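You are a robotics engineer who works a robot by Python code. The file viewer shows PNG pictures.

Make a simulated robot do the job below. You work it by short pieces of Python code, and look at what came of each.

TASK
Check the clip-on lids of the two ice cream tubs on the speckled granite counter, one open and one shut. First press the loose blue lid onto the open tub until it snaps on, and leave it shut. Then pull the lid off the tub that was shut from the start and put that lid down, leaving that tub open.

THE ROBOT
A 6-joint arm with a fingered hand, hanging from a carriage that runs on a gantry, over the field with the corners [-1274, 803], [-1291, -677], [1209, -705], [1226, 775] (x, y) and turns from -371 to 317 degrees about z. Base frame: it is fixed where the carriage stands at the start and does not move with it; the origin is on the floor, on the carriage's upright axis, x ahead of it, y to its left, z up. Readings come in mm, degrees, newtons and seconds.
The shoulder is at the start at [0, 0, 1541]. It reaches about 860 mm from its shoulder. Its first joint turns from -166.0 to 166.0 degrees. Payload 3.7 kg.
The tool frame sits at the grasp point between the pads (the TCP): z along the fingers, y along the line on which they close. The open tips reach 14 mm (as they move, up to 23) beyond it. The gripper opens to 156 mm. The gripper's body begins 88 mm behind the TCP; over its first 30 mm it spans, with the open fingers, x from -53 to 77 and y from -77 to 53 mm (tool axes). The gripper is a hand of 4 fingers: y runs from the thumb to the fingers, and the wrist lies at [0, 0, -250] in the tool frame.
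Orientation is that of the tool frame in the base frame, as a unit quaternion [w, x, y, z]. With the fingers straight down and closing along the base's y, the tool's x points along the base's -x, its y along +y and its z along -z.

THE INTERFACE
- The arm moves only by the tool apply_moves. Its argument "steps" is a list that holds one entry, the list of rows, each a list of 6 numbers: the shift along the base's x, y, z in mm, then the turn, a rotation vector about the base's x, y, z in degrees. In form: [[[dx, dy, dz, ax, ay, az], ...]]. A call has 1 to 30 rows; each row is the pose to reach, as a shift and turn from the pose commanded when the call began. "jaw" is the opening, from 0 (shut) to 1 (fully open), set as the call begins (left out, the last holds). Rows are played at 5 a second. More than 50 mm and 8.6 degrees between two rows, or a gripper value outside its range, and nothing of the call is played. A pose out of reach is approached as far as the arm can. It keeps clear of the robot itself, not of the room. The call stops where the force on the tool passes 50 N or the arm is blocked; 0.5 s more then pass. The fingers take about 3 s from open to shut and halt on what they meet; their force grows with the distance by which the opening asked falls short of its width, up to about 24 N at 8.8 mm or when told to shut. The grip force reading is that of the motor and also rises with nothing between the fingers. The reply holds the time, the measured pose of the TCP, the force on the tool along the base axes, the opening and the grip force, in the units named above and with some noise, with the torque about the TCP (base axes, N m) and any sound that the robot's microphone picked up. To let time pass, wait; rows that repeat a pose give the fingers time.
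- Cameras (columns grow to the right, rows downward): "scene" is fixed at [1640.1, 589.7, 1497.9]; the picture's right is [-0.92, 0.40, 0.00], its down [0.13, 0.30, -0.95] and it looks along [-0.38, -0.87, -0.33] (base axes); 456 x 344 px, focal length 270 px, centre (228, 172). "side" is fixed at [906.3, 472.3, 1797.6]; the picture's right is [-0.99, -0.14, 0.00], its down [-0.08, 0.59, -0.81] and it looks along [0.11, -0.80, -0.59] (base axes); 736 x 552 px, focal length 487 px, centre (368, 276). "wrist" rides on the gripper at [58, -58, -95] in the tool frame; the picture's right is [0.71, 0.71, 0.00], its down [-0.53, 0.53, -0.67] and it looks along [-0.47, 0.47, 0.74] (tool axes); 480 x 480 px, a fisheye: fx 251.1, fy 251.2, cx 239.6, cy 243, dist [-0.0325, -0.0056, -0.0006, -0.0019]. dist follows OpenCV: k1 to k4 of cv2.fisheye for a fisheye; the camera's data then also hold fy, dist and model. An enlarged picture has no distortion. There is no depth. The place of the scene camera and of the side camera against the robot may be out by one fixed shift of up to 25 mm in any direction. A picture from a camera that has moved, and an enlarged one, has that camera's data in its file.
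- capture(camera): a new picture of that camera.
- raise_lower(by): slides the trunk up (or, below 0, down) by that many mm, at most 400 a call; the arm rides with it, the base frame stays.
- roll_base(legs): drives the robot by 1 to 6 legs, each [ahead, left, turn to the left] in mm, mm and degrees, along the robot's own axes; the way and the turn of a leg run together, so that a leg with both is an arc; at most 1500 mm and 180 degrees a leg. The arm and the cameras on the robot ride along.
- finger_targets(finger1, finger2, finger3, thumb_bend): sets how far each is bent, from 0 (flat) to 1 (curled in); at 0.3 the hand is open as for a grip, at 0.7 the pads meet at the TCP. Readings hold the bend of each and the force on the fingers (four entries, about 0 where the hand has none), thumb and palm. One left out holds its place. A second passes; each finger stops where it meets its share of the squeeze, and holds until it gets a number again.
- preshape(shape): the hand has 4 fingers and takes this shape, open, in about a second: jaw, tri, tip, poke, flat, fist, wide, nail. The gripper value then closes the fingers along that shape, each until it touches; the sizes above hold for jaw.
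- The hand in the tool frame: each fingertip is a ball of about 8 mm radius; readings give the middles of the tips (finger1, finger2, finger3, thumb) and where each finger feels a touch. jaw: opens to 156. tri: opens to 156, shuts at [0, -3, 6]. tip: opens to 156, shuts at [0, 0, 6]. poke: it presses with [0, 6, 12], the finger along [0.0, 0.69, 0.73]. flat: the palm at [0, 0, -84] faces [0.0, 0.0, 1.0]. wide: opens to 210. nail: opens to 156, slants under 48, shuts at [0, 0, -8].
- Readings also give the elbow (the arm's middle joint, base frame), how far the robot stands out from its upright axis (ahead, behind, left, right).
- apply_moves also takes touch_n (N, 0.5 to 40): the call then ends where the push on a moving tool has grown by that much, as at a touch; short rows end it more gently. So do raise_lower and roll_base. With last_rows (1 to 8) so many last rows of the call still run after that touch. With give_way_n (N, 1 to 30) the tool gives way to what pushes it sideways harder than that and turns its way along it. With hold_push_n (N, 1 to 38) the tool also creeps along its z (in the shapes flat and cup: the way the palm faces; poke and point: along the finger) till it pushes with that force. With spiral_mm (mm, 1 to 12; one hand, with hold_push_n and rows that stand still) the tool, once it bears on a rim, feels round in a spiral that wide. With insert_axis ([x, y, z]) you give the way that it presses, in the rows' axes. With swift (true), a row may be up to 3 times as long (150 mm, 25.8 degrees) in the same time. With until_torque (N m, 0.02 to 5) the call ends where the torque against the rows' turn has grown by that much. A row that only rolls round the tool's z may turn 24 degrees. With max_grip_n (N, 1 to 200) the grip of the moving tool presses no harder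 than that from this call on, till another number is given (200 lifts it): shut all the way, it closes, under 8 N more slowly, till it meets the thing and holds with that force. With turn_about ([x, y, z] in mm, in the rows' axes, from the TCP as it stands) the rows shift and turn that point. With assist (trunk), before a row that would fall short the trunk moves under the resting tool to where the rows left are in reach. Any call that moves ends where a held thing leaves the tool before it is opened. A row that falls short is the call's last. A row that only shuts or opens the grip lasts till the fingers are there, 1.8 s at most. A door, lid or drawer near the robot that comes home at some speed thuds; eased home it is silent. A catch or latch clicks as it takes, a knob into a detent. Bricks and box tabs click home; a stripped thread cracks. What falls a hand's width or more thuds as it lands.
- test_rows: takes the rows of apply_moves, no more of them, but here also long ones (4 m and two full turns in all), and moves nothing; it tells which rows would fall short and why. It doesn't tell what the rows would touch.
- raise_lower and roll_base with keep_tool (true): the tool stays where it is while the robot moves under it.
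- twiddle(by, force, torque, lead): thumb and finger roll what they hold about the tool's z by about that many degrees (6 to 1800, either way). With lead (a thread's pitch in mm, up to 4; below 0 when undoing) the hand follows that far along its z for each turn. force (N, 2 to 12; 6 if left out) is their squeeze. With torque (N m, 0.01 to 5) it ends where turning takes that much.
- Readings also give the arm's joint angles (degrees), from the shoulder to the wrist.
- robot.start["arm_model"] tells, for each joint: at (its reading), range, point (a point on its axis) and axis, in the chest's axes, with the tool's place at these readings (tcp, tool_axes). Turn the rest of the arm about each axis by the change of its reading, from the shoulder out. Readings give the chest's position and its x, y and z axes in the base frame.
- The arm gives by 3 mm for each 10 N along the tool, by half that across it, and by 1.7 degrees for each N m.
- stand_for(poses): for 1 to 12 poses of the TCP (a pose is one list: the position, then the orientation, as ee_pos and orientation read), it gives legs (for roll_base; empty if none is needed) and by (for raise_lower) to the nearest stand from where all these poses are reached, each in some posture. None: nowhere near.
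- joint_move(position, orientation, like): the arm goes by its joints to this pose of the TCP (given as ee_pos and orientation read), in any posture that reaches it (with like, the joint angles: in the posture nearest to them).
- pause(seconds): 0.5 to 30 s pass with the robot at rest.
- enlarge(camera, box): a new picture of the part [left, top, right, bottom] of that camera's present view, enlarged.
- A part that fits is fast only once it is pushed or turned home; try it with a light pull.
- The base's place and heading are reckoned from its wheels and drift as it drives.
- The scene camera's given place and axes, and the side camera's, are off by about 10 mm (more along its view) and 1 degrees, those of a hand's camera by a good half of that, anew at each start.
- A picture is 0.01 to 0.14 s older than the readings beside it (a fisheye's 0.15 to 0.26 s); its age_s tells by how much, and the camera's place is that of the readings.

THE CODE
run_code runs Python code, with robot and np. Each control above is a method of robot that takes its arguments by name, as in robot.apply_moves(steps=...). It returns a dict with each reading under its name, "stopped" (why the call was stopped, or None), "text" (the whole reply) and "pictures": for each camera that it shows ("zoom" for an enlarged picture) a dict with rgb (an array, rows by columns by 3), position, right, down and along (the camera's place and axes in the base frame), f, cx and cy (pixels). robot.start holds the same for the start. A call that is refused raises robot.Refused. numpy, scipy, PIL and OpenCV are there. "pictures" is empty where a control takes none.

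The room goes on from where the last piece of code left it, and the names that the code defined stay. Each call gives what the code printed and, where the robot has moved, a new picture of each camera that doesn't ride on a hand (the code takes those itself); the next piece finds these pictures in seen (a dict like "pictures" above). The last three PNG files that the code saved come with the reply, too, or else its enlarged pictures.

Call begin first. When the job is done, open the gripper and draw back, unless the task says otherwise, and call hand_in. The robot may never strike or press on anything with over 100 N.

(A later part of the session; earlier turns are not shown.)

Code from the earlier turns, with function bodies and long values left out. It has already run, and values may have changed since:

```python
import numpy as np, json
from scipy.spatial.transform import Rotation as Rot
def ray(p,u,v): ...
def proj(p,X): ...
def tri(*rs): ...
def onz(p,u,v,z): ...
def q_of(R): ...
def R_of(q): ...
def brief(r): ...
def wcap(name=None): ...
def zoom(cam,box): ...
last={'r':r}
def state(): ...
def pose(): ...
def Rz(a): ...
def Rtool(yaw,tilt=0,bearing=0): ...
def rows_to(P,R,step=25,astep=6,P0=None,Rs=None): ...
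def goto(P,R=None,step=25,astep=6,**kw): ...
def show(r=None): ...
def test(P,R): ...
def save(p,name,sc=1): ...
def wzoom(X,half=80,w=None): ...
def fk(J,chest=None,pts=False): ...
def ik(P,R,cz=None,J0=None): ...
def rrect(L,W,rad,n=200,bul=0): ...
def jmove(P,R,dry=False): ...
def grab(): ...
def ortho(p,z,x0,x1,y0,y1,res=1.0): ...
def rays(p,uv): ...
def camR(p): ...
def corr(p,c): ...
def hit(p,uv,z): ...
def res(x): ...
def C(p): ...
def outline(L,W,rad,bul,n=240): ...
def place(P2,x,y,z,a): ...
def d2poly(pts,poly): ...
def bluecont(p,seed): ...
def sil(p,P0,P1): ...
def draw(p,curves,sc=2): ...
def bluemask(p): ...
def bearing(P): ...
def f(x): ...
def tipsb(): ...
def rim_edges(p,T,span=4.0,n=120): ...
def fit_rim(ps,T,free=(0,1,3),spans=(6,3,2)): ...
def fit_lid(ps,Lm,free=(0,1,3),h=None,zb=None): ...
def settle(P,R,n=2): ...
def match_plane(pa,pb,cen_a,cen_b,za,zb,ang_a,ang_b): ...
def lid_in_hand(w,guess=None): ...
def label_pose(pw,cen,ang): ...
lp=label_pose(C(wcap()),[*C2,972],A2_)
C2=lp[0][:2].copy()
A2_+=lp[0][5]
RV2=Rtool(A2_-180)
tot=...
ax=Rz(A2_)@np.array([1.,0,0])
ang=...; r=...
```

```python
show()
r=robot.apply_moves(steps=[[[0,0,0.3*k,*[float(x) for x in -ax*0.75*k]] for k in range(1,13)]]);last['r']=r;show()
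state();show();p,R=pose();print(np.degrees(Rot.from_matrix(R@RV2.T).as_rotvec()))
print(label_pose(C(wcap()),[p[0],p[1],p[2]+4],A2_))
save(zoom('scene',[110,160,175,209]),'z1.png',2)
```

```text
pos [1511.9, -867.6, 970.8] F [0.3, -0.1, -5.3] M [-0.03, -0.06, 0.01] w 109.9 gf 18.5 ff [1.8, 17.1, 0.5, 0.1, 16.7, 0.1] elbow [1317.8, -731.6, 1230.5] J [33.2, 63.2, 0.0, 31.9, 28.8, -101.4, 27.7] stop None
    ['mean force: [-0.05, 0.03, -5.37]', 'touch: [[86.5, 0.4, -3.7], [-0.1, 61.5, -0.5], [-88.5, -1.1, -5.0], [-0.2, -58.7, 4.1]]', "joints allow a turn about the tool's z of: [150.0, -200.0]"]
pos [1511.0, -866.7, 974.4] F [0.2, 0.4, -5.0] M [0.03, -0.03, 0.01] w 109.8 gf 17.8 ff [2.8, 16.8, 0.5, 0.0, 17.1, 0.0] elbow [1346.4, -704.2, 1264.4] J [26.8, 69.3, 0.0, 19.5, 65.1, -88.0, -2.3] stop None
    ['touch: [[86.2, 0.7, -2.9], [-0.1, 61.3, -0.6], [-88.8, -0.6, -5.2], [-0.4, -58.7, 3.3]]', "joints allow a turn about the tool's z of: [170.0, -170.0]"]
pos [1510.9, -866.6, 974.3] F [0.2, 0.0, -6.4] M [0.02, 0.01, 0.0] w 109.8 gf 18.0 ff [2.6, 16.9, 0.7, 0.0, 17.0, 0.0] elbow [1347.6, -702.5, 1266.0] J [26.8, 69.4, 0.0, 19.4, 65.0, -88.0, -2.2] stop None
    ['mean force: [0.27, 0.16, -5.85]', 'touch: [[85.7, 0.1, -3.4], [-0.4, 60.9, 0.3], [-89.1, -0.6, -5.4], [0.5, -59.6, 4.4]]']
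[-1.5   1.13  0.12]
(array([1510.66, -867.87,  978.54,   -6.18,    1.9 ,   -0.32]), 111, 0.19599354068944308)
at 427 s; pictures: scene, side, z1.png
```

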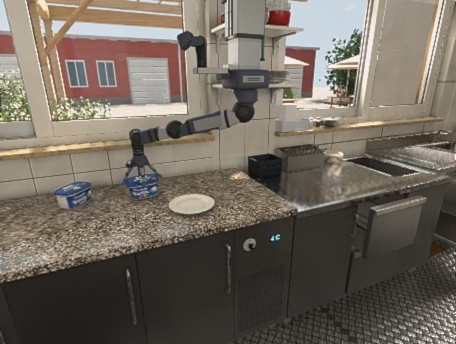

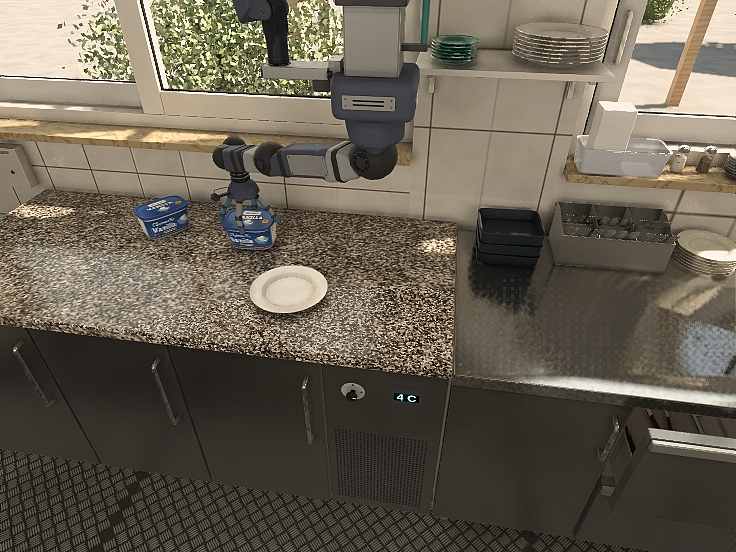

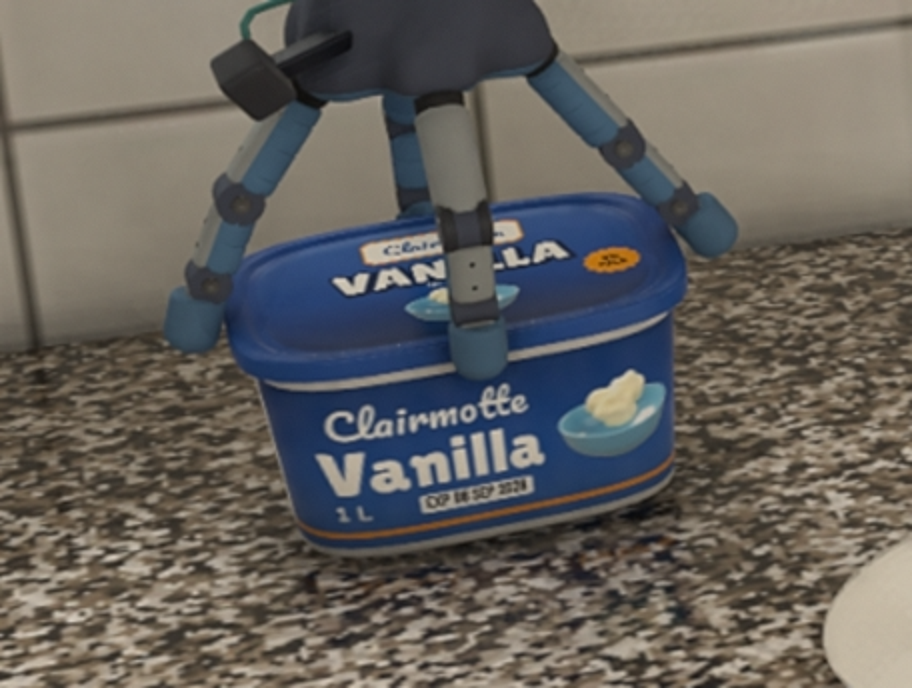

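```python
for i in range(6):
    r=robot.apply_moves(steps=[[[0,0,-1.5,0.6,0,0]]*3]);last['r']=r
    p,R=pose()
    print(r['ee_pos'],r['joint angles'],r.get('mean force'),r['moment'],r['finger forces'],r.get('heard'),label_pose(C(wcap()),[p[0],p[1],p[2]+4],A2_)[0])
    if r['mean force'][2]>1: break
for j in (0.70,0.74,0.78,1.0):
    r=robot.apply_moves(steps=[[[0]*6]*5],jaw=j);last['r']=r;show()
r=robot.raise_lower(by=40,touch_n=2);last['r']=r;show()
state();lp=label_pose(C(wcap()),[1511,-868,972],A2_);print(lp)
save(zoom('scene',[110,160,175,209]),'z1.png',2)
```

```text
[1511.6, -868.4, 974.0] [27.1, 68.9, 0.0, 20.1, 63.9, -88.7, -1.4] [-0.52, -0.15, -4.64] [0.08, -0.05, 0.0] [2.7, 16.8, 0.6, 0.0, 16.8, 0.0] None [1511.73 -867.06  976.29   -5.56    1.44   -0.41]
[1512.5, -868.6, 972.7] [27.4, 69.0, 0.0, 19.7, 61.5, -89.1, 0.6] [-0.7, 0.01, -2.47] [0.07, -0.13, 0.03] [2.6, 17.0, 0.6, 0.0, 17.0, 0.0] None [1512.28 -868.16  977.03   -4.86    1.16   -0.42]
[1512.0, -868.7, 972.9] [27.9, 68.7, 0.0, 20.2, 59.4, -90.0, 2.2] [-0.06, -1.1, -1.44] [0.11, -0.16, -0.03] [3.0, 16.8, 0.5, 0.1, 16.6, 0.1] None [1512.   -869.2   976.39   -4.14    0.93   -0.65]
[1513.2, -868.9, 970.5] [28.3, 68.3, 0.0, 20.9, 58.2, -90.7, 3.1] [-1.26, -1.52, 1.2] [0.18, -0.18, -0.03] [2.9, 17.0, 0.9, 0.0, 16.5, 0.0] None [1513.31 -868.87  976.3    -3.61    0.47   -0.64]
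pos [1511.7, -868.5, 969.4] F [0.1, -0.7, -0.2] M [0.12, 0.11, 0.04] w 111.5 gf 5.9 ff [2.8, 8.8, 3.2, 0.0, 7.3, 0.0] elbow [1339.3, -710.9, 1261.0] J [28.2, 68.6, 0.0, 19.9, 57.1, -90.4, 4.2] stop None
    ['mean force: [-0.45, -1.12, 0.13]', 'touch: [[85.1, 0.2, -6.9], [0.9, 62.2, -0.5], [-90.0, -0.3, -3.3], [-0.1, -58.1, 3.1]]', "joints allow a turn about the tool's z of: [170.0, -170.0]"]
pos [1513.1, -868.2, 969.7] F [-0.2, 0.0, 0.2] M [0.11, 0.01, -0.02] w 115.9 gf 8.0 ff [0.0, 10.0, 0.0, 0.0, 9.4, 0.1] elbow [1339.3, -710.9, 1261.0] J [28.2, 68.5, 0.0, 20.3, 57.0, -90.3, 4.3] stop None
    ['mean force: [-0.37, -0.4, -0.77]', 'touch: [-, [0.2, 60.8, 5.7], -, [0.4, -59.4, 5.6]]', "joints allow a turn about the tool's z of: [170.0, -170.0]"]
pos [1513.1, -868.3, 969.8] F [-0.8, -0.6, -0.7] M [-0.04, -0.02, -0.03] w 121.2 gf 0.0 ff [0.0, 0.1, 0.1, 0.0, 0.0, 0.0] elbow [1339.3, -710.9, 1261.0] J [28.2, 68.5, 0.0, 20.3, 57.1, -90.3, 4.2] stop None
    ['mean force: [0.02, 0.07, 0.1]', "joints allow a turn about the tool's z of: [170.0, -170.0]"]
pos [1513.1, -868.2, 969.8] F [0.4, -0.5, 0.4] M [0.05, 0.03, -0.04] w 154.8 gf 0.0 ff [0.1, 0.0, 0.0, 0.1, 0.0, 0.0] elbow [1339.3, -710.9, 1261.0] J [28.2, 68.5, 0.0, 20.3, 57.1, -90.3, 4.2] stop None
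    ['mean force: [0.08, -0.1, 0.22]', "joints allow a turn about the tool's z of: [170.0, -170.0]"]
pos [1513.5, -869.3, 1010.2] F [0.8, -0.1, -0.5] M [0.02, -0.03, 0.03] w 154.8 gf 0.0 ff [0.1, 0.0, 0.1, 0.1, 0.0, 0.0] elbow [1341.4, -711.1, 1301.3] J [28.1, 69.1, 0.0, 19.7, 57.9, -90.3, 3.5] stop None
(array([1513.56, -869.26,  972.23,    0.24,    0.03,   -0.17]), 114, 0.13106555480710824)
at 441 s; pictures: scene, side, z1.png
```

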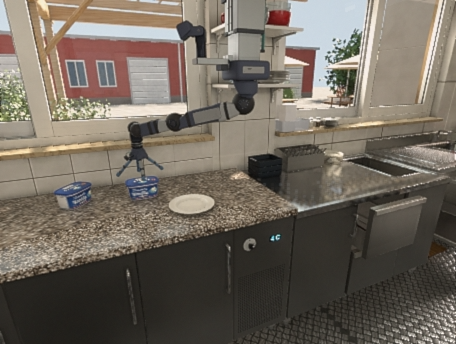

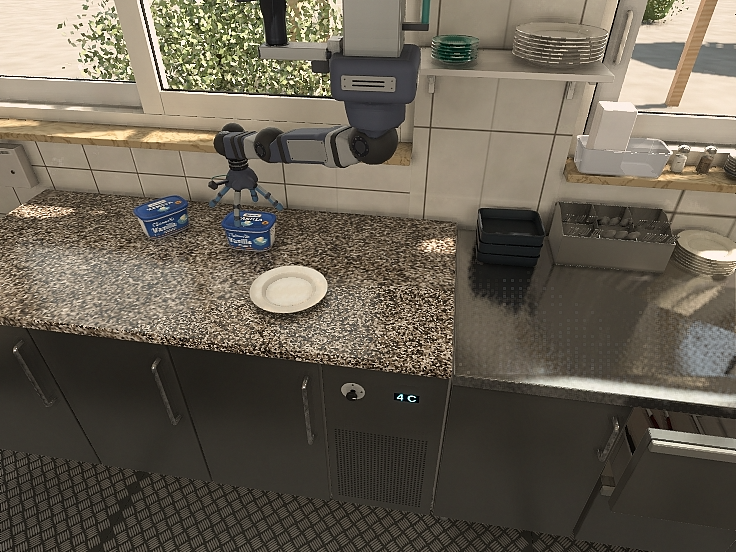

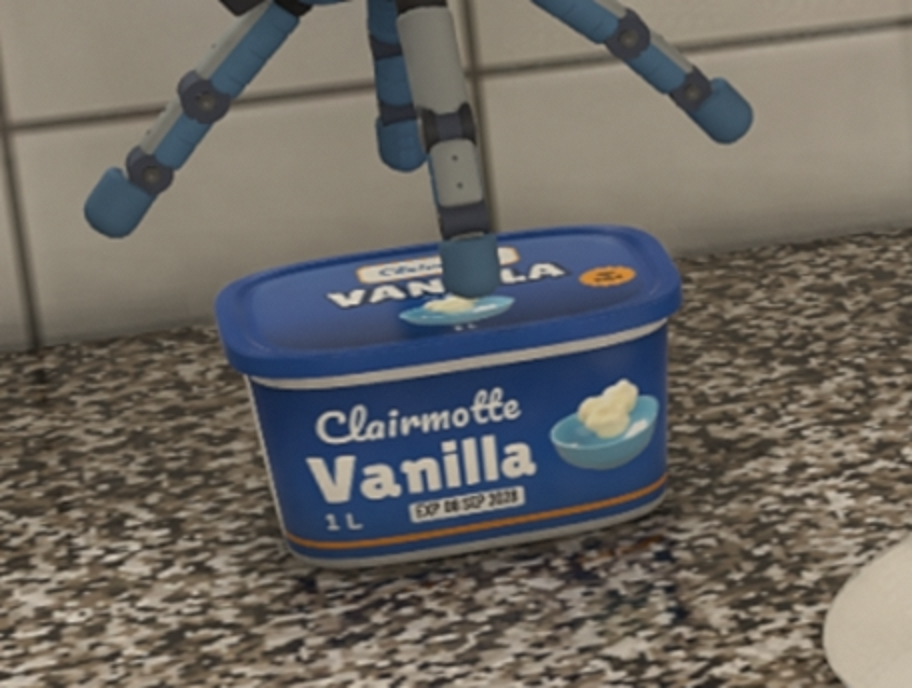

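```python
C2=lp[0][:2].copy();A2_=A2_+lp[0][5];RV2=Rtool(A2_-180)
r=robot.raise_lower(by=1608-last['r']['chest position'][2]);last['r']=r;print(r['chest position'],r['ee_pos'])
c=np.array(r['chest position'])
r=robot.roll_base(legs=[[1140-c[0],-695-c[1],0]]);last['r']=r;print(r['chest position'],r['ee_pos'])
ex=Rz(A2_)@np.array([1.,0,0])
PH=np.r_[C2,0]+36*ex
print(ik(PH+[0,0,970],RV2))
jmove(PH+[0,0,1025],RV2,dry=True)
```

```text
[1049.8, -559.3, 1607.6] [1512.9, -868.6, 1229.2]
[1141.2, -692.1, 1608.8] [1604.2, -1002.2, 1229.9]
(array([ 24.08,  30.5 ,   0.  ,  41.88,  -0.01, -72.39,  65.76]), 0.0, array([1327.05, -772.54, 1334.23]))
J [ 24.1   26.08   0.    61.98  -0.1  -88.07  65.84] err 0.0 elbow [1307.08 -763.95 1319.45] tips box [ 1435.18 -1087.65  1018.4 ] [1723.26 -782.34 1243.69]
at 446 s; pictures: scene, side
```

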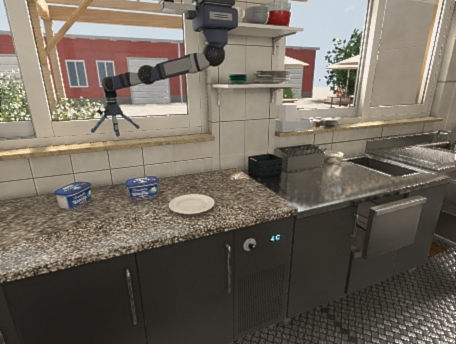

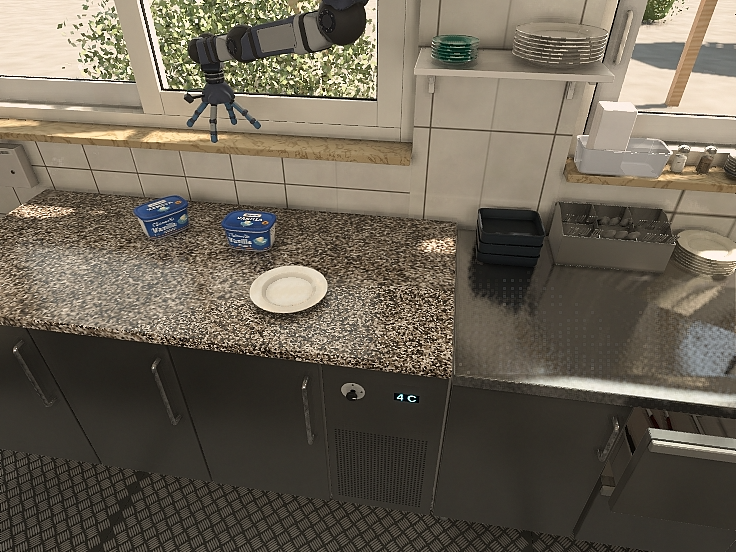

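```python
show()
r=robot.roll_base(legs=[[-43,0,0]]);last['r']=r;print(r['chest position'],r['ee_pos'])
print(ik(PH+[0,0,1008],RV2))
jmove(np.array([1582,-881,1072.]),RV2)
r=goto(PH+[0,0,1008],RV2,step=8);show()
state();lp=label_pose(C(wcap('w.png')),[*C2,972],A2_);print(lp,last['r']['fingertips'])
```

```text
pos [1604.2, -1002.2, 1229.9] F [0.3, 0.4, -0.3] M [0.02, -0.02, -0.04] w 154.8 gf 0.1 ff [0.0, 0.1, 0.1, 0.0, 0.0, 0.1] elbow [1436.3, -843.2, 1521.0] J [28.1, 69.1, 0.0, 19.7, 58.2, -90.3, 3.2] stop None
[1099.2, -691.8, 1608.0] [1562.5, -1000.7, 1229.7]
(array([ 22.25,  38.14,   0.  ,  36.44,  -0.02, -74.59,  67.71]), 0.0, array([1320.01, -778.6 , 1362.83]))
J [ 22.2   43.25   0.    40.77  -0.03 -84.04  67.77] err 0.0 elbow [1339.53 -786.05 1384.93] tips box [ 1449.16 -1086.53  1065.4 ] [1701.57 -794.62 1242.89]
pos [1582.1, -881.1, 1072.6] F [-0.2, 0.3, -0.3] M [-0.01, -0.01, -0.02] w 154.8 gf 0.0 ff [0.1, 0.0, 0.1, 0.0, 0.0, 0.0] elbow [1341.0, -785.3, 1385.8] J [21.8, 43.7, 0.0, 40.0, 1.4, -83.5, 66.4] stop None
pos [1549.5, -869.4, 1008.0] F [0.4, 0.3, 0.5] M [-0.01, 0.02, -0.02] w 154.8 gf 0.1 ff [0.1, 0.0, 0.1, 0.1, 0.0, 0.0] elbow [1321.4, -780.9, 1366.2] J [22.1, 38.5, 0.0, 35.6, 0.3, -74.1, 67.8] stop None
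    ["joints allow a turn about the tool's z of: [100.0, -240.0]"]
(array([1513.54, -869.95,  974.31,    0.05,    0.1 ,    0.05]), 114, 0.057017936247291345) [[115.0, -0.1, -10.6], [-0.4, 86.5, 6.6], [-114.4, 0.3, -11.2], [-0.6, -86.4, 5.1]]
at 452 s; pictures: scene, side, w.png
```

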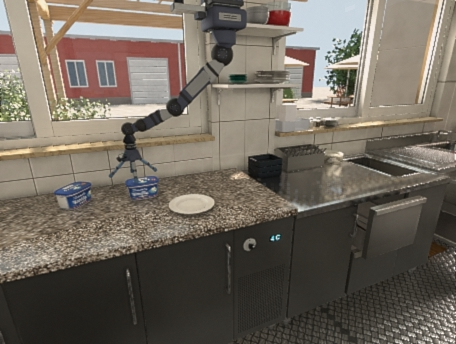

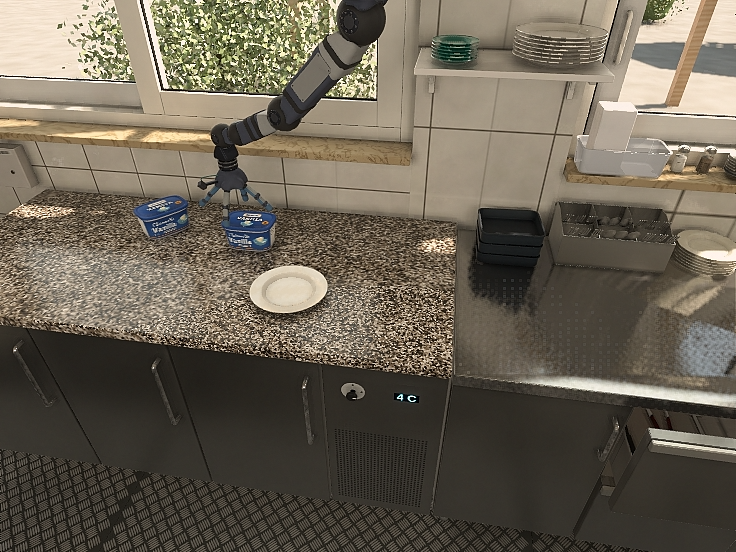

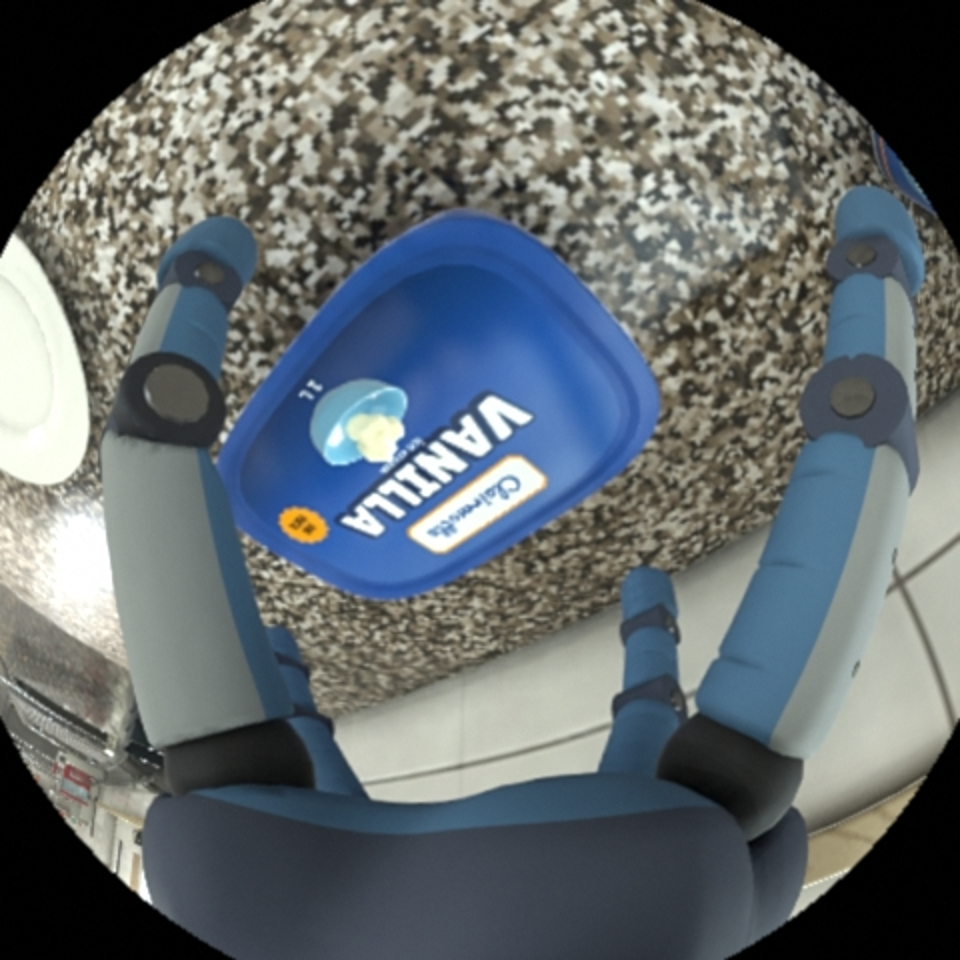

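```python
def peek():
    save(zoom('side',[195,185,295,260]),'z2.png',1.3)
    save(zoom('scene',[100,155,175,211]),'z1.png',2)
r=robot.raise_lower(by=-28,touch_n=2);last['r']=r;show()
r=goto(PH+[0,-0.5,968],RV2,step=1.0,touch_n=1.5);show()
for j in (0.80,0.75,0.70,0.65):
    r=robot.apply_moves(steps=[[[0]*6]*5],jaw=j,max_grip_n=16);last['r']=r;print(j,r['fingertips']);show()
peek()
```

```text
pos [1549.2, -869.9, 979.8] F [0.4, 0.7, 0.9] M [0.0, 0.0, 0.04] w 154.8 gf 0.0 ff [0.0, 0.1, 0.1, 0.1, 0.1, 0.0] elbow [1319.2, -777.6, 1336.4] J [22.1, 38.6, 0.0, 35.2, 0.3, -73.8, 67.8] stop None
STOPPED stopped in row 12: the force on the tool changed by as much as was asked; the commanded pose now lies on the row's line, as far along as the tool got
pos [1549.3, -868.0, 968.2] F [-0.4, 0.7, 1.4] M [0.02, 0.16, 0.02] w 155.0 gf 0.1 ff [0.0, 0.0, 1.5, 0.0, 0.0, 0.0] elbow [1334.1, -786.6, 1352.7] J [21.9, 41.9, 0.0, 25.7, 0.5, -67.9, 67.8] stop stopped in row 12: the force on the tool changed by as much as was asked; the commanded pose now lies on the row's line, as far along as the tool got
    ['touch: [-, -, [-113.6, 0.1, -3.4], -]', "joints allow a turn about the tool's z of: [100.0, -240.0]", "stopped in row 12: the force on the tool changed by as much as was asked; the commanded pose now lies on the row's line, as far along as the tool got"]
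0.8 [[114.0, -0.5, -10.7], [0.4, 70.2, 6.0], [-116.2, -0.3, -12.7], [0.0, -70.4, 5.8]]
pos [1549.2, -868.3, 969.1] F [1.2, 0.5, -0.4] M [-0.03, -0.03, 0.02] w 122.7 gf 0.0 ff [0.1, 0.0, 0.1, 0.0, 0.1, 0.0] elbow [1334.3, -785.0, 1353.9] J [21.8, 42.2, 0.0, 25.4, 0.8, -68.1, 67.6] stop stopped in row 5: the held thing left the tool; the commanded pose is now the measured one
    ['mean force: [0.24, -0.35, 0.88]', "joints allow a turn about the tool's z of: [100.0, -240.0]", 'stopped in row 5: the held thing left the tool; the commanded pose is now the measured one']
0.75 [[109.7, -0.4, -6.5], [0.0, 66.6, 6.6], [-109.6, 0.2, -7.2], [0.0, -65.7, 7.9]]
pos [1548.3, -866.8, 969.9] F [-0.9, 0.2, 2.0] M [-0.03, 0.19, -0.03] w 118.0 gf 2.9 ff [0.0, 0.6, 1.5, 0.0, 1.6, 0.0] elbow [1337.2, -786.0, 1354.2] J [21.7, 42.6, 0.0, 24.9, 1.2, -68.4, 67.4] stop None
    ['mean force: [-0.33, 0.2, 1.31]', 'touch: [-, [-1.3, 59.0, 6.9], [-109.8, -0.5, -1.9], [-1.6, -59.9, 6.4]]', "joints allow a turn about the tool's z of: [100.0, -240.0]"]
0.7 [[95.1, 0.4, 2.9], [-0.2, 64.1, 5.5], [-108.5, -1.1, -6.6], [-0.2, -65.4, 6.3]]
pos [1547.4, -867.2, 970.5] F [0.2, 0.9, 2.7] M [-0.04, 0.52, -0.09] w 112.5 gf 8.4 ff [0.0, 8.8, 5.0, 0.1, 10.5, 0.0] elbow [1339.7, -781.8, 1356.2] J [21.6, 42.9, 0.0, 24.3, 1.5, -68.4, 67.4] stop None
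    ['mean force: [0.52, 0.72, 1.97]', 'touch: [-, [0.1, 59.1, 5.3], [-108.4, 0.0, -0.2], [-1.0, -59.5, 6.1]]', "joints allow a turn about the tool's z of: [100.0, -240.0]"]
0.65 [[91.3, -0.2, 5.1], [-0.2, 64.1, 5.5], [-107.3, 0.8, -5.6], [-0.2, -65.4, 6.3]]
pos [1547.4, -867.1, 970.7] F [1.0, 0.6, 2.3] M [-0.01, 0.51, -0.1] w 111.9 gf 16.0 ff [0.0, 14.6, 5.1, 0.0, 15.7, 0.0] elbow [1337.7, -783.6, 1354.7] J [21.6, 42.9, 0.0, 24.2, 1.5, -68.4, 67.3] stop None
    ['mean force: [1.02, 0.97, 2.4]', 'touch: [-, [0.7, 59.7, 6.4], [-107.2, 1.0, -0.3], [-1.0, -60.0, 5.9]]', "joints allow a turn about the tool's z of: [100.0, -240.0]"]
at 465 s; pictures: scene, side, z2.png, z1.png
```

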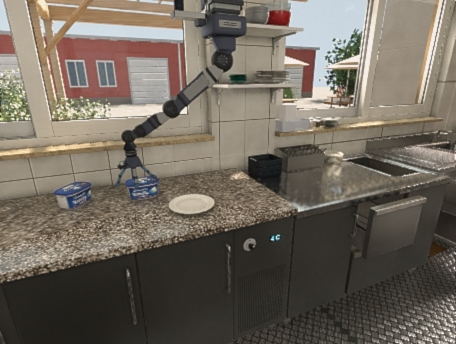

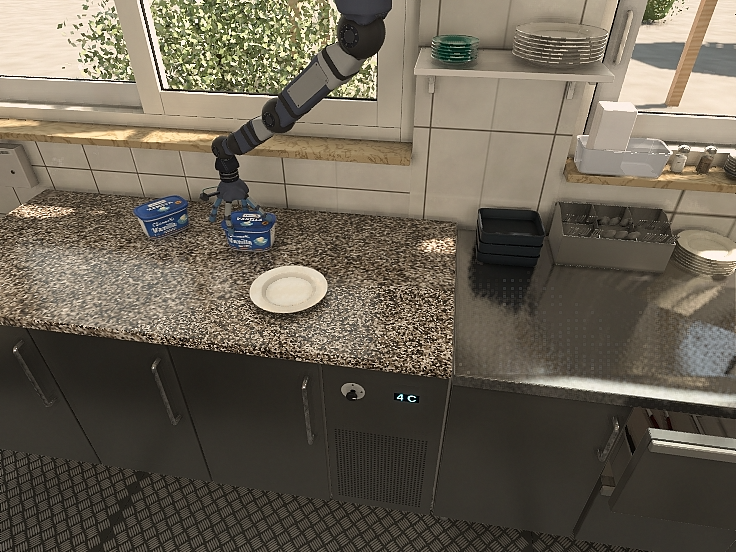

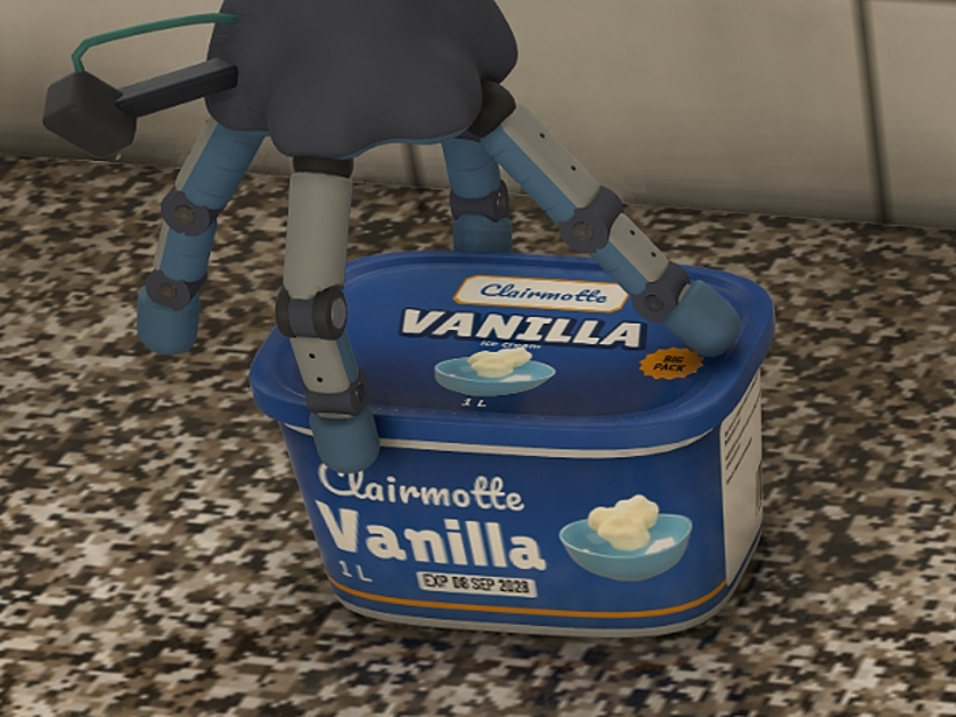

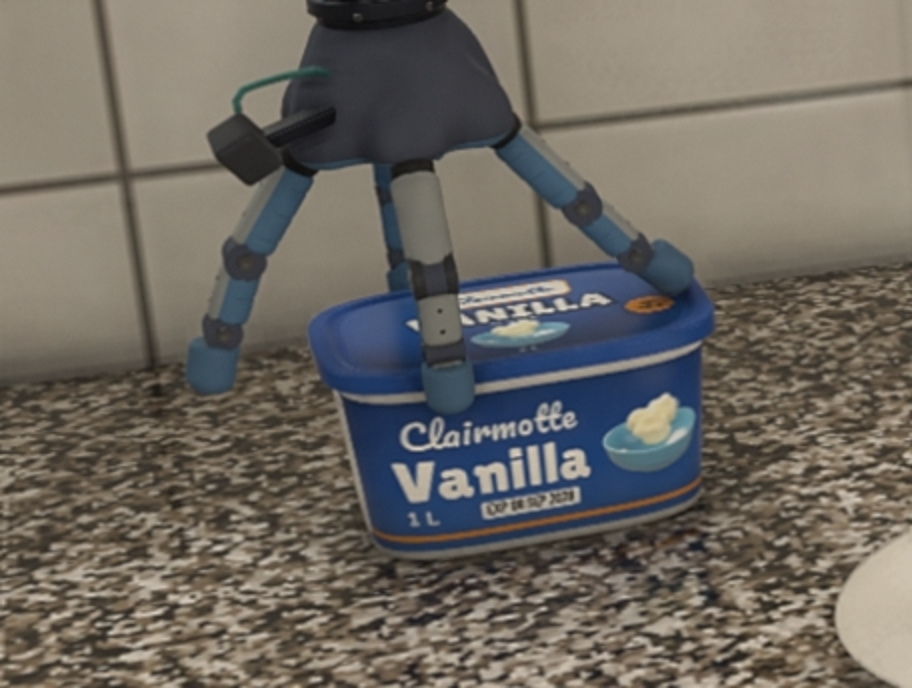

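```python
ey=Rz(A2_)@np.array([0,1.,0])
def lidpose():
    p,R=pose()
    try:
        return label_pose(C(wcap()),[p[0]-35,p[1],973],A2_)[0]
    except Exception as e: return None
def peel(da,dz,dx=0):
    r=robot.apply_moves(steps=[[[dx*k,0,dz*k,*[float(x) for x in -ey*da*k]] for k in (.5,1,1,1,1)]]);last['r']=r
    p,R=pose()
    print(r['ee_pos'],np.degrees(Rot.from_matrix(R@RV2.T).as_rotvec()),'F',r.get('mean force'),'M',r['moment'],r['finger forces'],r.get('heard'),r.get('touch'),r['stopped'],'J5',r['joint angles'][4],'lid',lidpose())
    return r
for i in range(6):
    r=peel(1.0,0.6)
    if r.get('heard') or r['stopped'] or r['contact_force'][2]>20: break
print(r['fingertips'])
peek()
```

```text
[1547.2, -868.7, 971.6] [-0.12  0.92 -0.52] F [0.65, 0.78, 2.88] M [0.05, 0.64, -0.12] [0.0, 14.6, 6.0, 0.0, 15.6, 0.0] None [None, [0.3, 59.3, 6.4], [-106.9, -0.4, 0.1], [-1.3, -60.3, 6.2]] None J5 1.3 lid [1513.14 -868.83  972.54    0.16   -0.53    1.33]
[1547.8, -868.0, 972.9] [-0.    0.11 -0.17] F [0.11, 0.44, 4.86] M [-0.01, 0.91, -0.09] [0.0, 14.7, 8.6, 0.1, 15.4, 0.0] None [None, [-1.4, 58.9, 6.3], [-108.0, 0.6, -0.4], [-1.9, -60.2, 5.6]] None J5 0.2 lid [1512.38 -868.06  972.99    0.19   -0.83    1.53]
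[1546.0, -868.4, 974.2] [ 0.12 -0.69 -0.29] F [-0.72, 0.44, 4.99] M [-0.04, 0.98, 0.0] [0.1, 15.2, 9.3, 0.1, 14.9, 0.1] None [None, [-0.6, 59.3, 6.1], [-108.0, -0.2, -0.5], [-0.6, -60.1, 5.8]] None J5 -1.2 lid [1511.59 -867.57  973.6     0.21   -1.43    1.48]
[1547.9, -867.8, 974.8] [ 0.24 -1.6  -0.29] F [-2.06, 0.42, 6.1] M [0.01, 1.18, -0.01] [0.0, 15.3, 10.7, 0.0, 14.8, 0.0] None [None, [-2.3, 59.1, 6.2], [-108.2, 0.5, -1.1], [-0.4, -60.2, 5.5]] None J5 -2.4 lid [1510.73 -869.07  972.76    0.09   -1.79    1.29]
[1544.8, -867.2, 975.0] [ 0.13 -1.95 -0.4 ] F [-1.6, -0.44, 7.53] M [0.02, 1.31, 0.01] [0.0, 15.2, 11.5, 0.0, 15.2, 0.0] None [None, [-1.6, 59.1, 6.9], [-109.6, -0.3, -1.6], [-1.5, -59.7, 6.1]] None J5 -2.9 lid [1511.23 -867.91  975.6     0.21   -2.09    1.34]
[1546.1, -867.6, 976.1] [-0.1  -2.52 -0.4 ] F [-2.34, 0.28, 8.34] M [0.02, 1.49, 0.04] [0.1, 15.0, 13.2, 0.0, 14.7, 0.1] None [None, [-1.0, 59.5, 6.2], [-109.9, 1.4, -2.2], [-1.6, -59.9, 5.9]] None J5 -3.6 lid [1509.42 -867.57  974.06    0.13   -2.49    1.38]
[[89.0, -0.1, 5.0], [-1.8, 63.8, 6.7], [-109.9, 1.0, -7.7], [-0.7, -63.7, 7.1]]
at 472 s; pictures: scene, side, z2.png, z1.png
```

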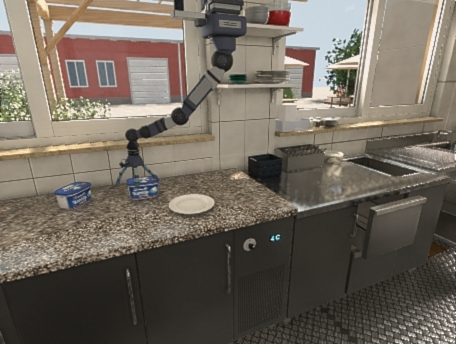

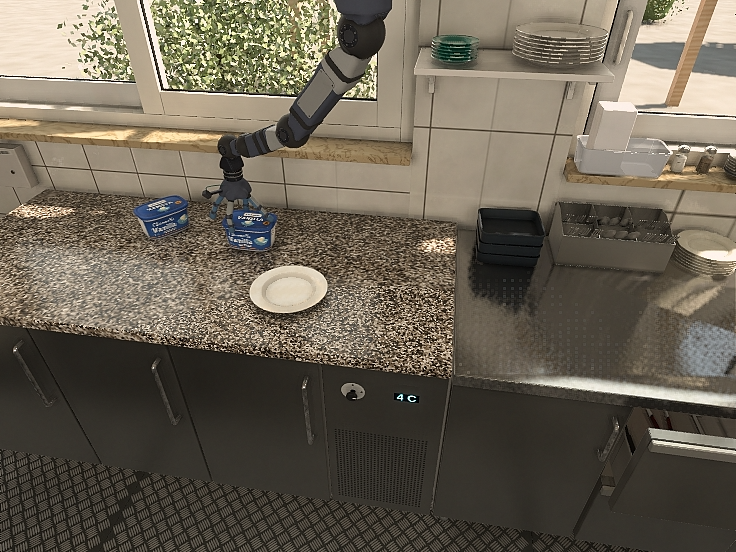

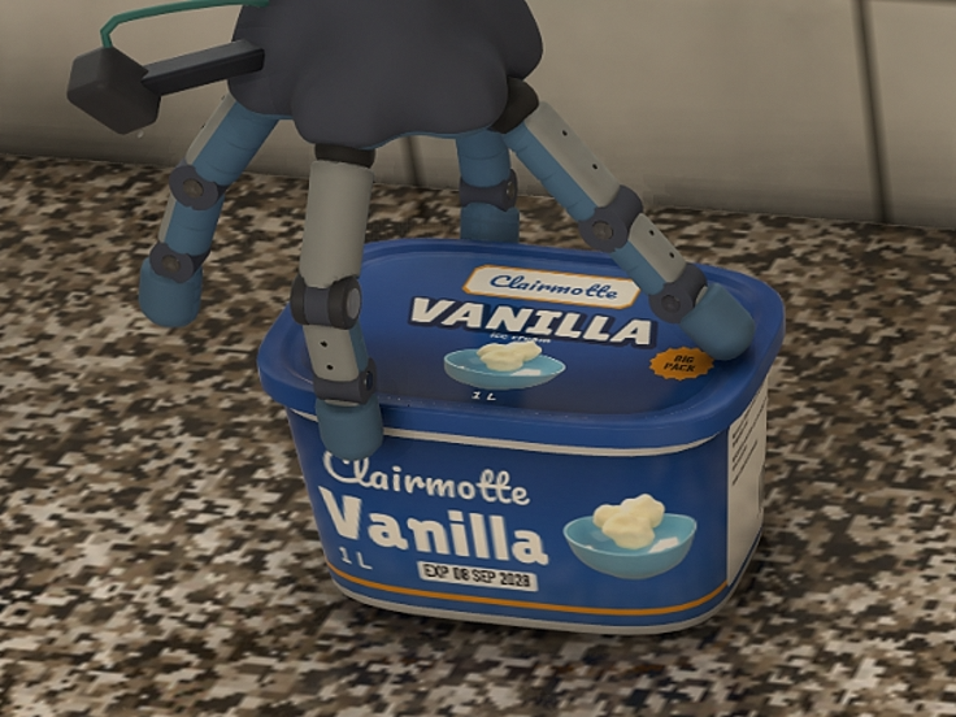

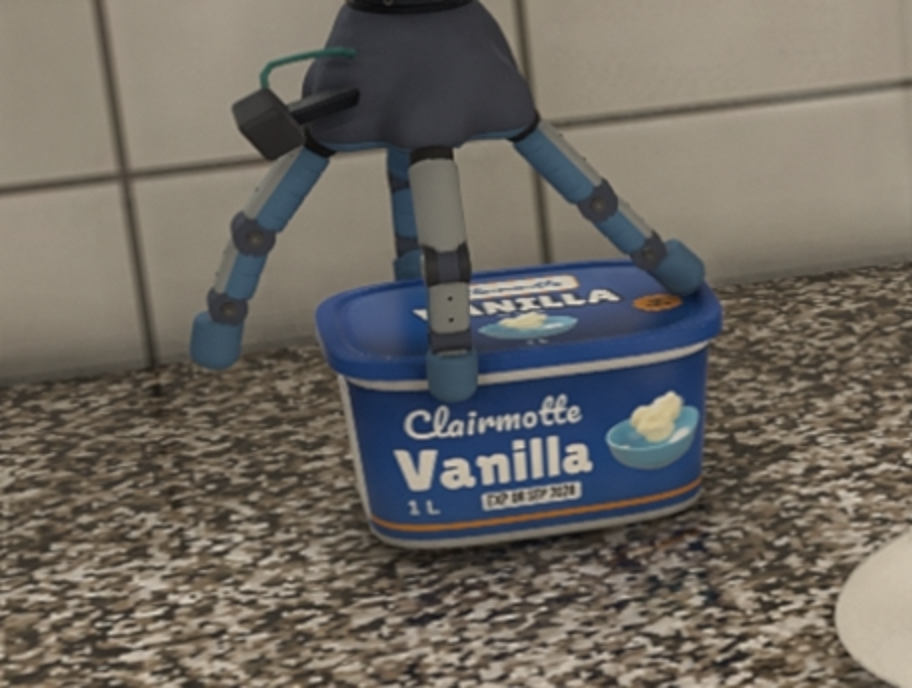

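```python
for i in range(9):
    r=peel(1.0,-0.4,0.8)
    if r.get('heard') or r['stopped'] or r['contact_force'][2]>27: break
print(r['fingertips'])
peek()
```

```text
[1546.3, -867.5, 976.6] [ 0.02 -3.32 -0.29] F [-3.29, -0.44, 10.48] M [0.04, 1.75, 0.02] [0.1, 15.3, 15.6, 0.0, 14.3, 0.1] None [None, [-2.4, 59.4, 5.5], [-110.6, -0.1, -3.1], [-1.0, -60.2, 5.6]] None J5 -5.0 lid [1509.9  -867.23  974.3    -0.06   -2.64    1.26]
[1546.9, -868.8, 975.9] [ 0.26 -3.55 -0.4 ] F [-4.96, -0.2, 12.01] M [-0.06, 2.06, 0.03] [0.0, 15.0, 18.4, 0.1, 14.3, 0.1] None [None, [-1.1, 58.2, 6.4], [-111.1, 1.1, -3.5], [-1.0, -58.8, 5.9]] None J5 -6.2 lid [1509.32 -868.59  975.49    0.13   -2.74    1.43]
[1546.9, -868.5, 976.4] [ 0.26 -4.01 -0.29] F [-5.52, -0.34, 14.75] M [-0.05, 2.28, -0.02] [0.0, 14.7, 19.5, 0.0, 14.1, 0.0] None [None, [-1.3, 58.9, 6.6], [-111.6, 1.4, -2.9], [-0.8, -59.7, 5.1]] None J5 -7.1 lid [1510.08 -867.94  976.13    0.1    -2.88    1.74]
[1547.3, -868.5, 977.9] [ 0.04 -5.27 -0.06] F [-2.67, -1.14, 16.45] M [-0.13, 2.28, 0.11] [0.0, 14.1, 19.8, 0.0, 12.7, 0.0] None [None, [-0.2, 59.6, 5.4], [-112.9, -0.1, -4.9], [-0.7, -57.4, 5.7]] None J5 -8.2 lid [1510.17 -867.6   976.07    0.19   -2.81    1.13]
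[1550.6, -868.8, 978.5] [-0.06 -6.88 -0.17] F [-1.77, -0.27, 16.25] M [-0.03, 2.09, 0.14] [0.0, 14.6, 17.1, 0.1, 13.6, 0.0] None [None, [-2.7, 59.5, 6.4], [-116.7, -0.6, -7.7], [-1.1, -58.3, 5.2]] None J5 -9.9 lid [1510.95 -869.78  976.11    0.04   -3.05    0.58]
[1552.9, -867.8, 977.6] [ 0.06 -7.45 -0.17] F [-1.35, -0.15, 17.18] M [-0.1, 2.37, 0.0] [0.1, 14.3, 19.8, 0.0, 13.0, 0.0] None [None, [-1.8, 58.3, 6.6], [-118.0, 0.1, -9.2], [-1.5, -56.9, 5.2]] None J5 -10.9 lid [1508.78 -868.22  974.51    0.09   -2.99    0.57]
[1553.3, -868.3, 978.0] [ 0.17 -7.91 -0.17] F [-1.65, 0.5, 20.83] M [-0.09, 2.73, 0.08] [0.0, 13.9, 22.7, 0.0, 13.0, 0.1] None [None, [-2.2, 58.8, 6.4], [-117.8, -0.6, -9.3], [-0.7, -57.1, 5.0]] None J5 -11.7 lid [1508.98 -868.48  976.04    0.17   -3.14    0.4 ]
[1553.8, -869.9, 979.5] [ 0.18 -8.49 -0.17] F [-1.85, -0.52, 21.16] M [-0.12, 2.87, 0.04] [0.0, 14.0, 23.9, 0.0, 12.3, 0.0] None [None, [-4.1, 58.3, 6.0], [-119.2, -1.0, -10.9], [-1.5, -56.4, 4.3]] None J5 -12.4 lid [1508.26 -868.55  976.11    0.08   -3.15    0.33]
[1555.8, -868.7, 980.1] [ 0.3  -9.06 -0.4 ] F [-2.45, -0.74, 23.38] M [-0.17, 3.23, 0.01] [0.0, 13.5, 26.3, 0.0, 12.1, 0.0] None [None, [-4.7, 58.8, 6.5], [-120.5, 0.4, -12.7], [-1.0, -56.0, 5.0]] None J5 -13.7 lid [1509.44 -868.94  975.15    0.15   -3.26    0.36]
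[[89.0, -0.1, 5.0], [-2.9, 63.5, 5.8], [-120.4, -0.2, -17.2], [0.5, -61.0, 6.3]]
at 482 s; pictures: scene, side, z2.png, z1.png
```

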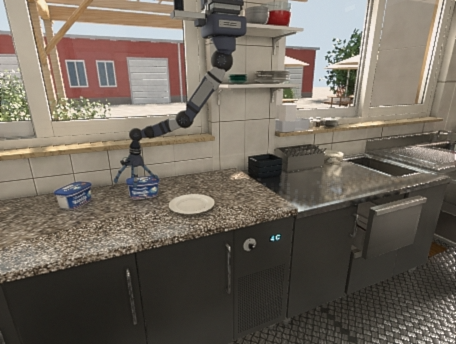

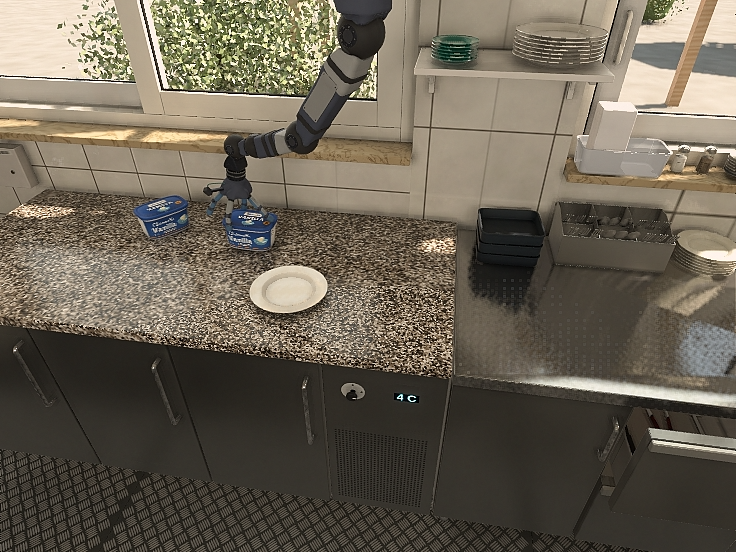

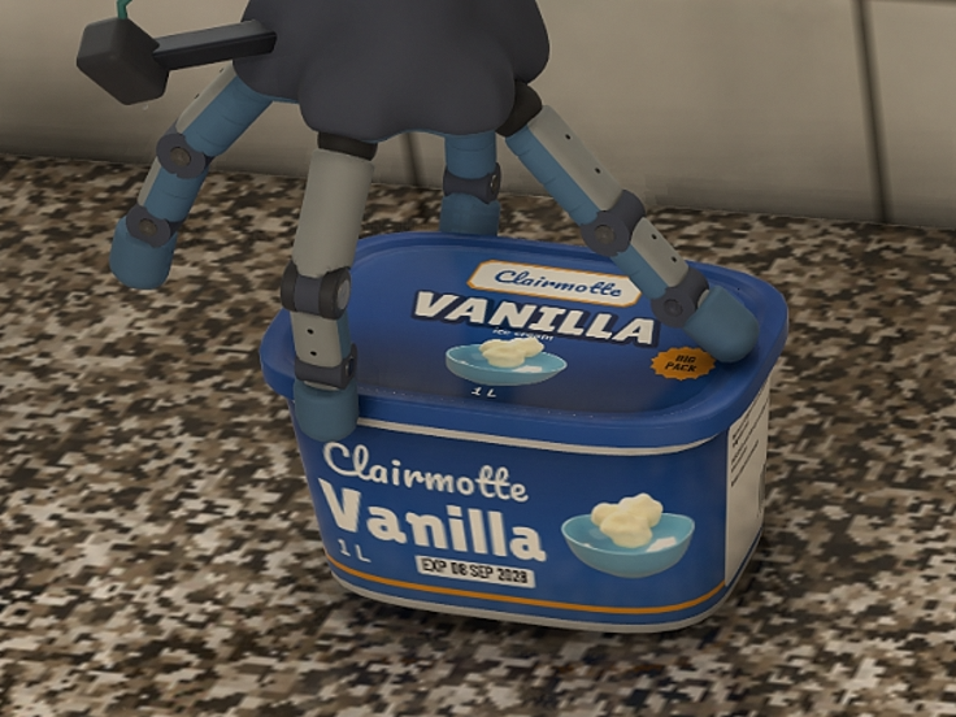

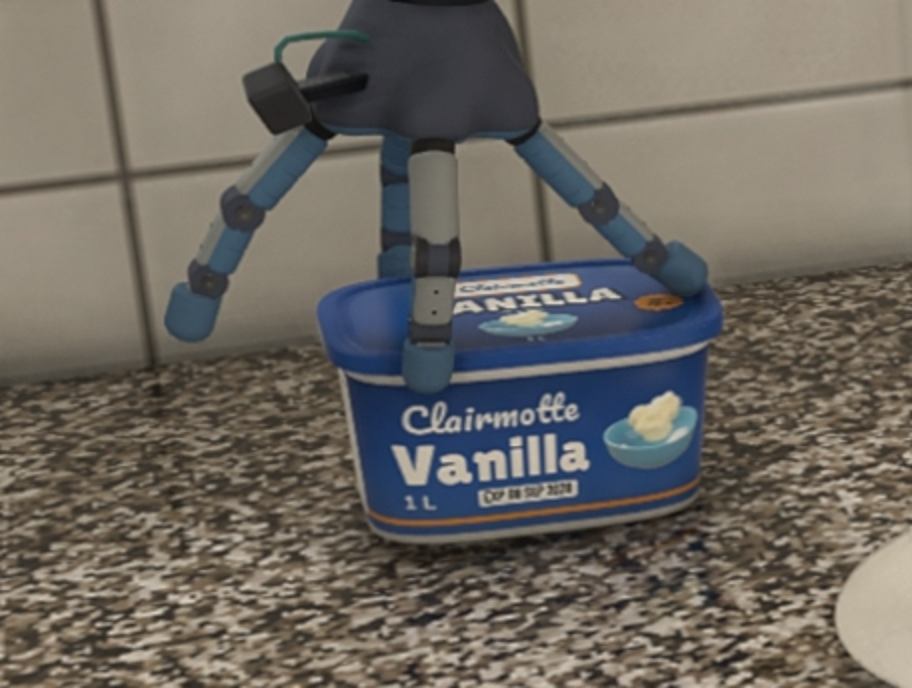

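```python
for i in range(5):
    r=peel(-3.0,0.2 if i<3 else -1.0,-1.2 if i<3 else 0)
for j in (0.72,0.78,1.0):
    r=robot.apply_moves(steps=[[[0]*6]*5],jaw=j);last['r']=r;show()
r=robot.raise_lower(by=28,touch_n=3);last['r']=r;show()
state();lp=label_pose(C(wcap()),[*C2,972],A2_);print(lp)
peek()
```

```text
[1554.4, -867.7, 977.4] [ 0.06 -7.68 -0.52] F [0.15, -0.12, 17.37] M [-0.09, 2.23, -0.04] [0.1, 13.9, 18.8, 0.1, 14.0, 0.0] None [None, [-3.7, 58.2, 6.1], [-119.3, -1.0, -9.9], [-0.2, -56.3, 4.3]] None J5 -10.8 lid [1510.56 -869.57  974.22    0.07   -2.59    0.6 ]
[1555.0, -867.1, 976.1] [ 0.05 -6.07 -0.52] F [2.06, 1.19, 12.39] M [-0.03, 1.59, -0.07] [0.0, 14.2, 13.5, 0.0, 15.9, 0.0] None [None, [-1.5, 58.2, 5.5], [-117.3, 1.6, -9.3], [-0.9, -57.5, 4.1]] None J5 -8.2 lid [1511.77 -869.31  974.18    0.1    -1.83    1.08]
[1554.9, -867.6, 974.1] [-0.08 -4.13 -0.52] F [3.71, 0.99, 7.87] M [0.01, 0.95, -0.04] [0.0, 14.5, 8.7, 0.0, 16.1, 0.1] None [None, [-1.6, 57.9, 6.5], [-116.1, 0.5, -7.6], [-1.1, -58.0, 5.6]] None J5 -4.8 lid [1512.06 -868.99  973.11    0.07   -0.79    1.39]
[1555.1, -868.5, 971.3] [ 0.01 -1.95 -0.29] F [0.9, -0.19, 7.82] M [-0.05, 0.46, 0.08] [0.0, 14.7, 4.1, 0.0, 13.9, 0.0] None [None, [-2.9, 58.3, 5.7], [-114.9, 0.0, -5.7], [-1.0, -57.4, 5.4]] None J5 -2.3 lid [1508.94 -867.26  972.12    0.12    0.11    0.76]
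[1555.3, -868.5, 971.2] [-0.01  0.69 -0.29] F [1.24, -0.25, 7.51] M [-0.03, 0.33, 0.05] [0.0, 15.1, 3.1, 0.0, 14.5, 0.1] None [None, [-2.5, 58.5, 5.9], [-107.6, 0.0, 0.5], [-1.3, -56.9, 5.8]] None J5 0.7 lid [1510.57 -869.56  972.18    0.08    0.2     0.91]
pos [1553.4, -867.2, 972.1] F [0.6, 0.4, 1.3] M [-0.01, 0.2, 0.01] w 113.5 gf 0.1 ff [0.0, 0.3, 2.2, 0.1, 0.6, 0.1] elbow [1347.3, -786.9, 1371.8] J [21.5, 46.2, 0.0, 17.6, 1.1, -64.8, 67.7] stop None
    ['mean force: [0.13, 0.08, 1.94]', 'touch: [-, [-3.8, 57.7, 5.8], [-107.1, 0.0, 2.4], [-1.7, -57.8, 6.4]]', "joints allow a turn about the tool's z of: [100.0, -240.0]"]
pos [1553.9, -867.4, 971.2] F [0.1, -0.4, -0.2] M [-0.03, 0.04, 0.03] w 122.2 gf 0.0 ff [0.0, 0.0, 0.1, 0.1, 0.0, 0.0] elbow [1349.0, -785.3, 1367.8] J [21.6, 45.9, 0.0, 17.9, 0.8, -64.5, 67.9] stop None
    ['mean force: [0.05, 0.09, 0.86]', "joints allow a turn about the tool's z of: [100.0, -240.0]"]
pos [1554.0, -867.4, 971.2] F [0.2, -1.0, 0.0] M [-0.02, 0.01, -0.04] w 155.4 gf 0.0 ff [0.0, 0.0, 0.0, 0.1, 0.1, 0.0] elbow [1349.0, -785.3, 1367.8] J [21.6, 45.9, 0.0, 18.0, 0.7, -64.5, 67.9] stop None
    ['mean force: [0.02, 0.17, 0.15]', "joints allow a turn about the tool's z of: [100.0, -240.0]"]
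pos [1554.2, -868.5, 1000.6] F [-0.2, 0.6, 1.0] M [-0.02, 0.04, 0.0] w 155.4 gf 0.0 ff [0.0, 0.0, 0.1, 0.1, 0.1, 0.0] elbow [1349.4, -790.2, 1402.0] J [21.6, 46.2, 0.0, 17.2, 0.7, -64.0, 67.9] stop None
(array([1508.04, -868.23,  972.02,    0.17,    0.1 ,    0.67]), 114, 0.06554688795712593)
at 496 s; pictures: scene, side, z2.png, z1.png
```

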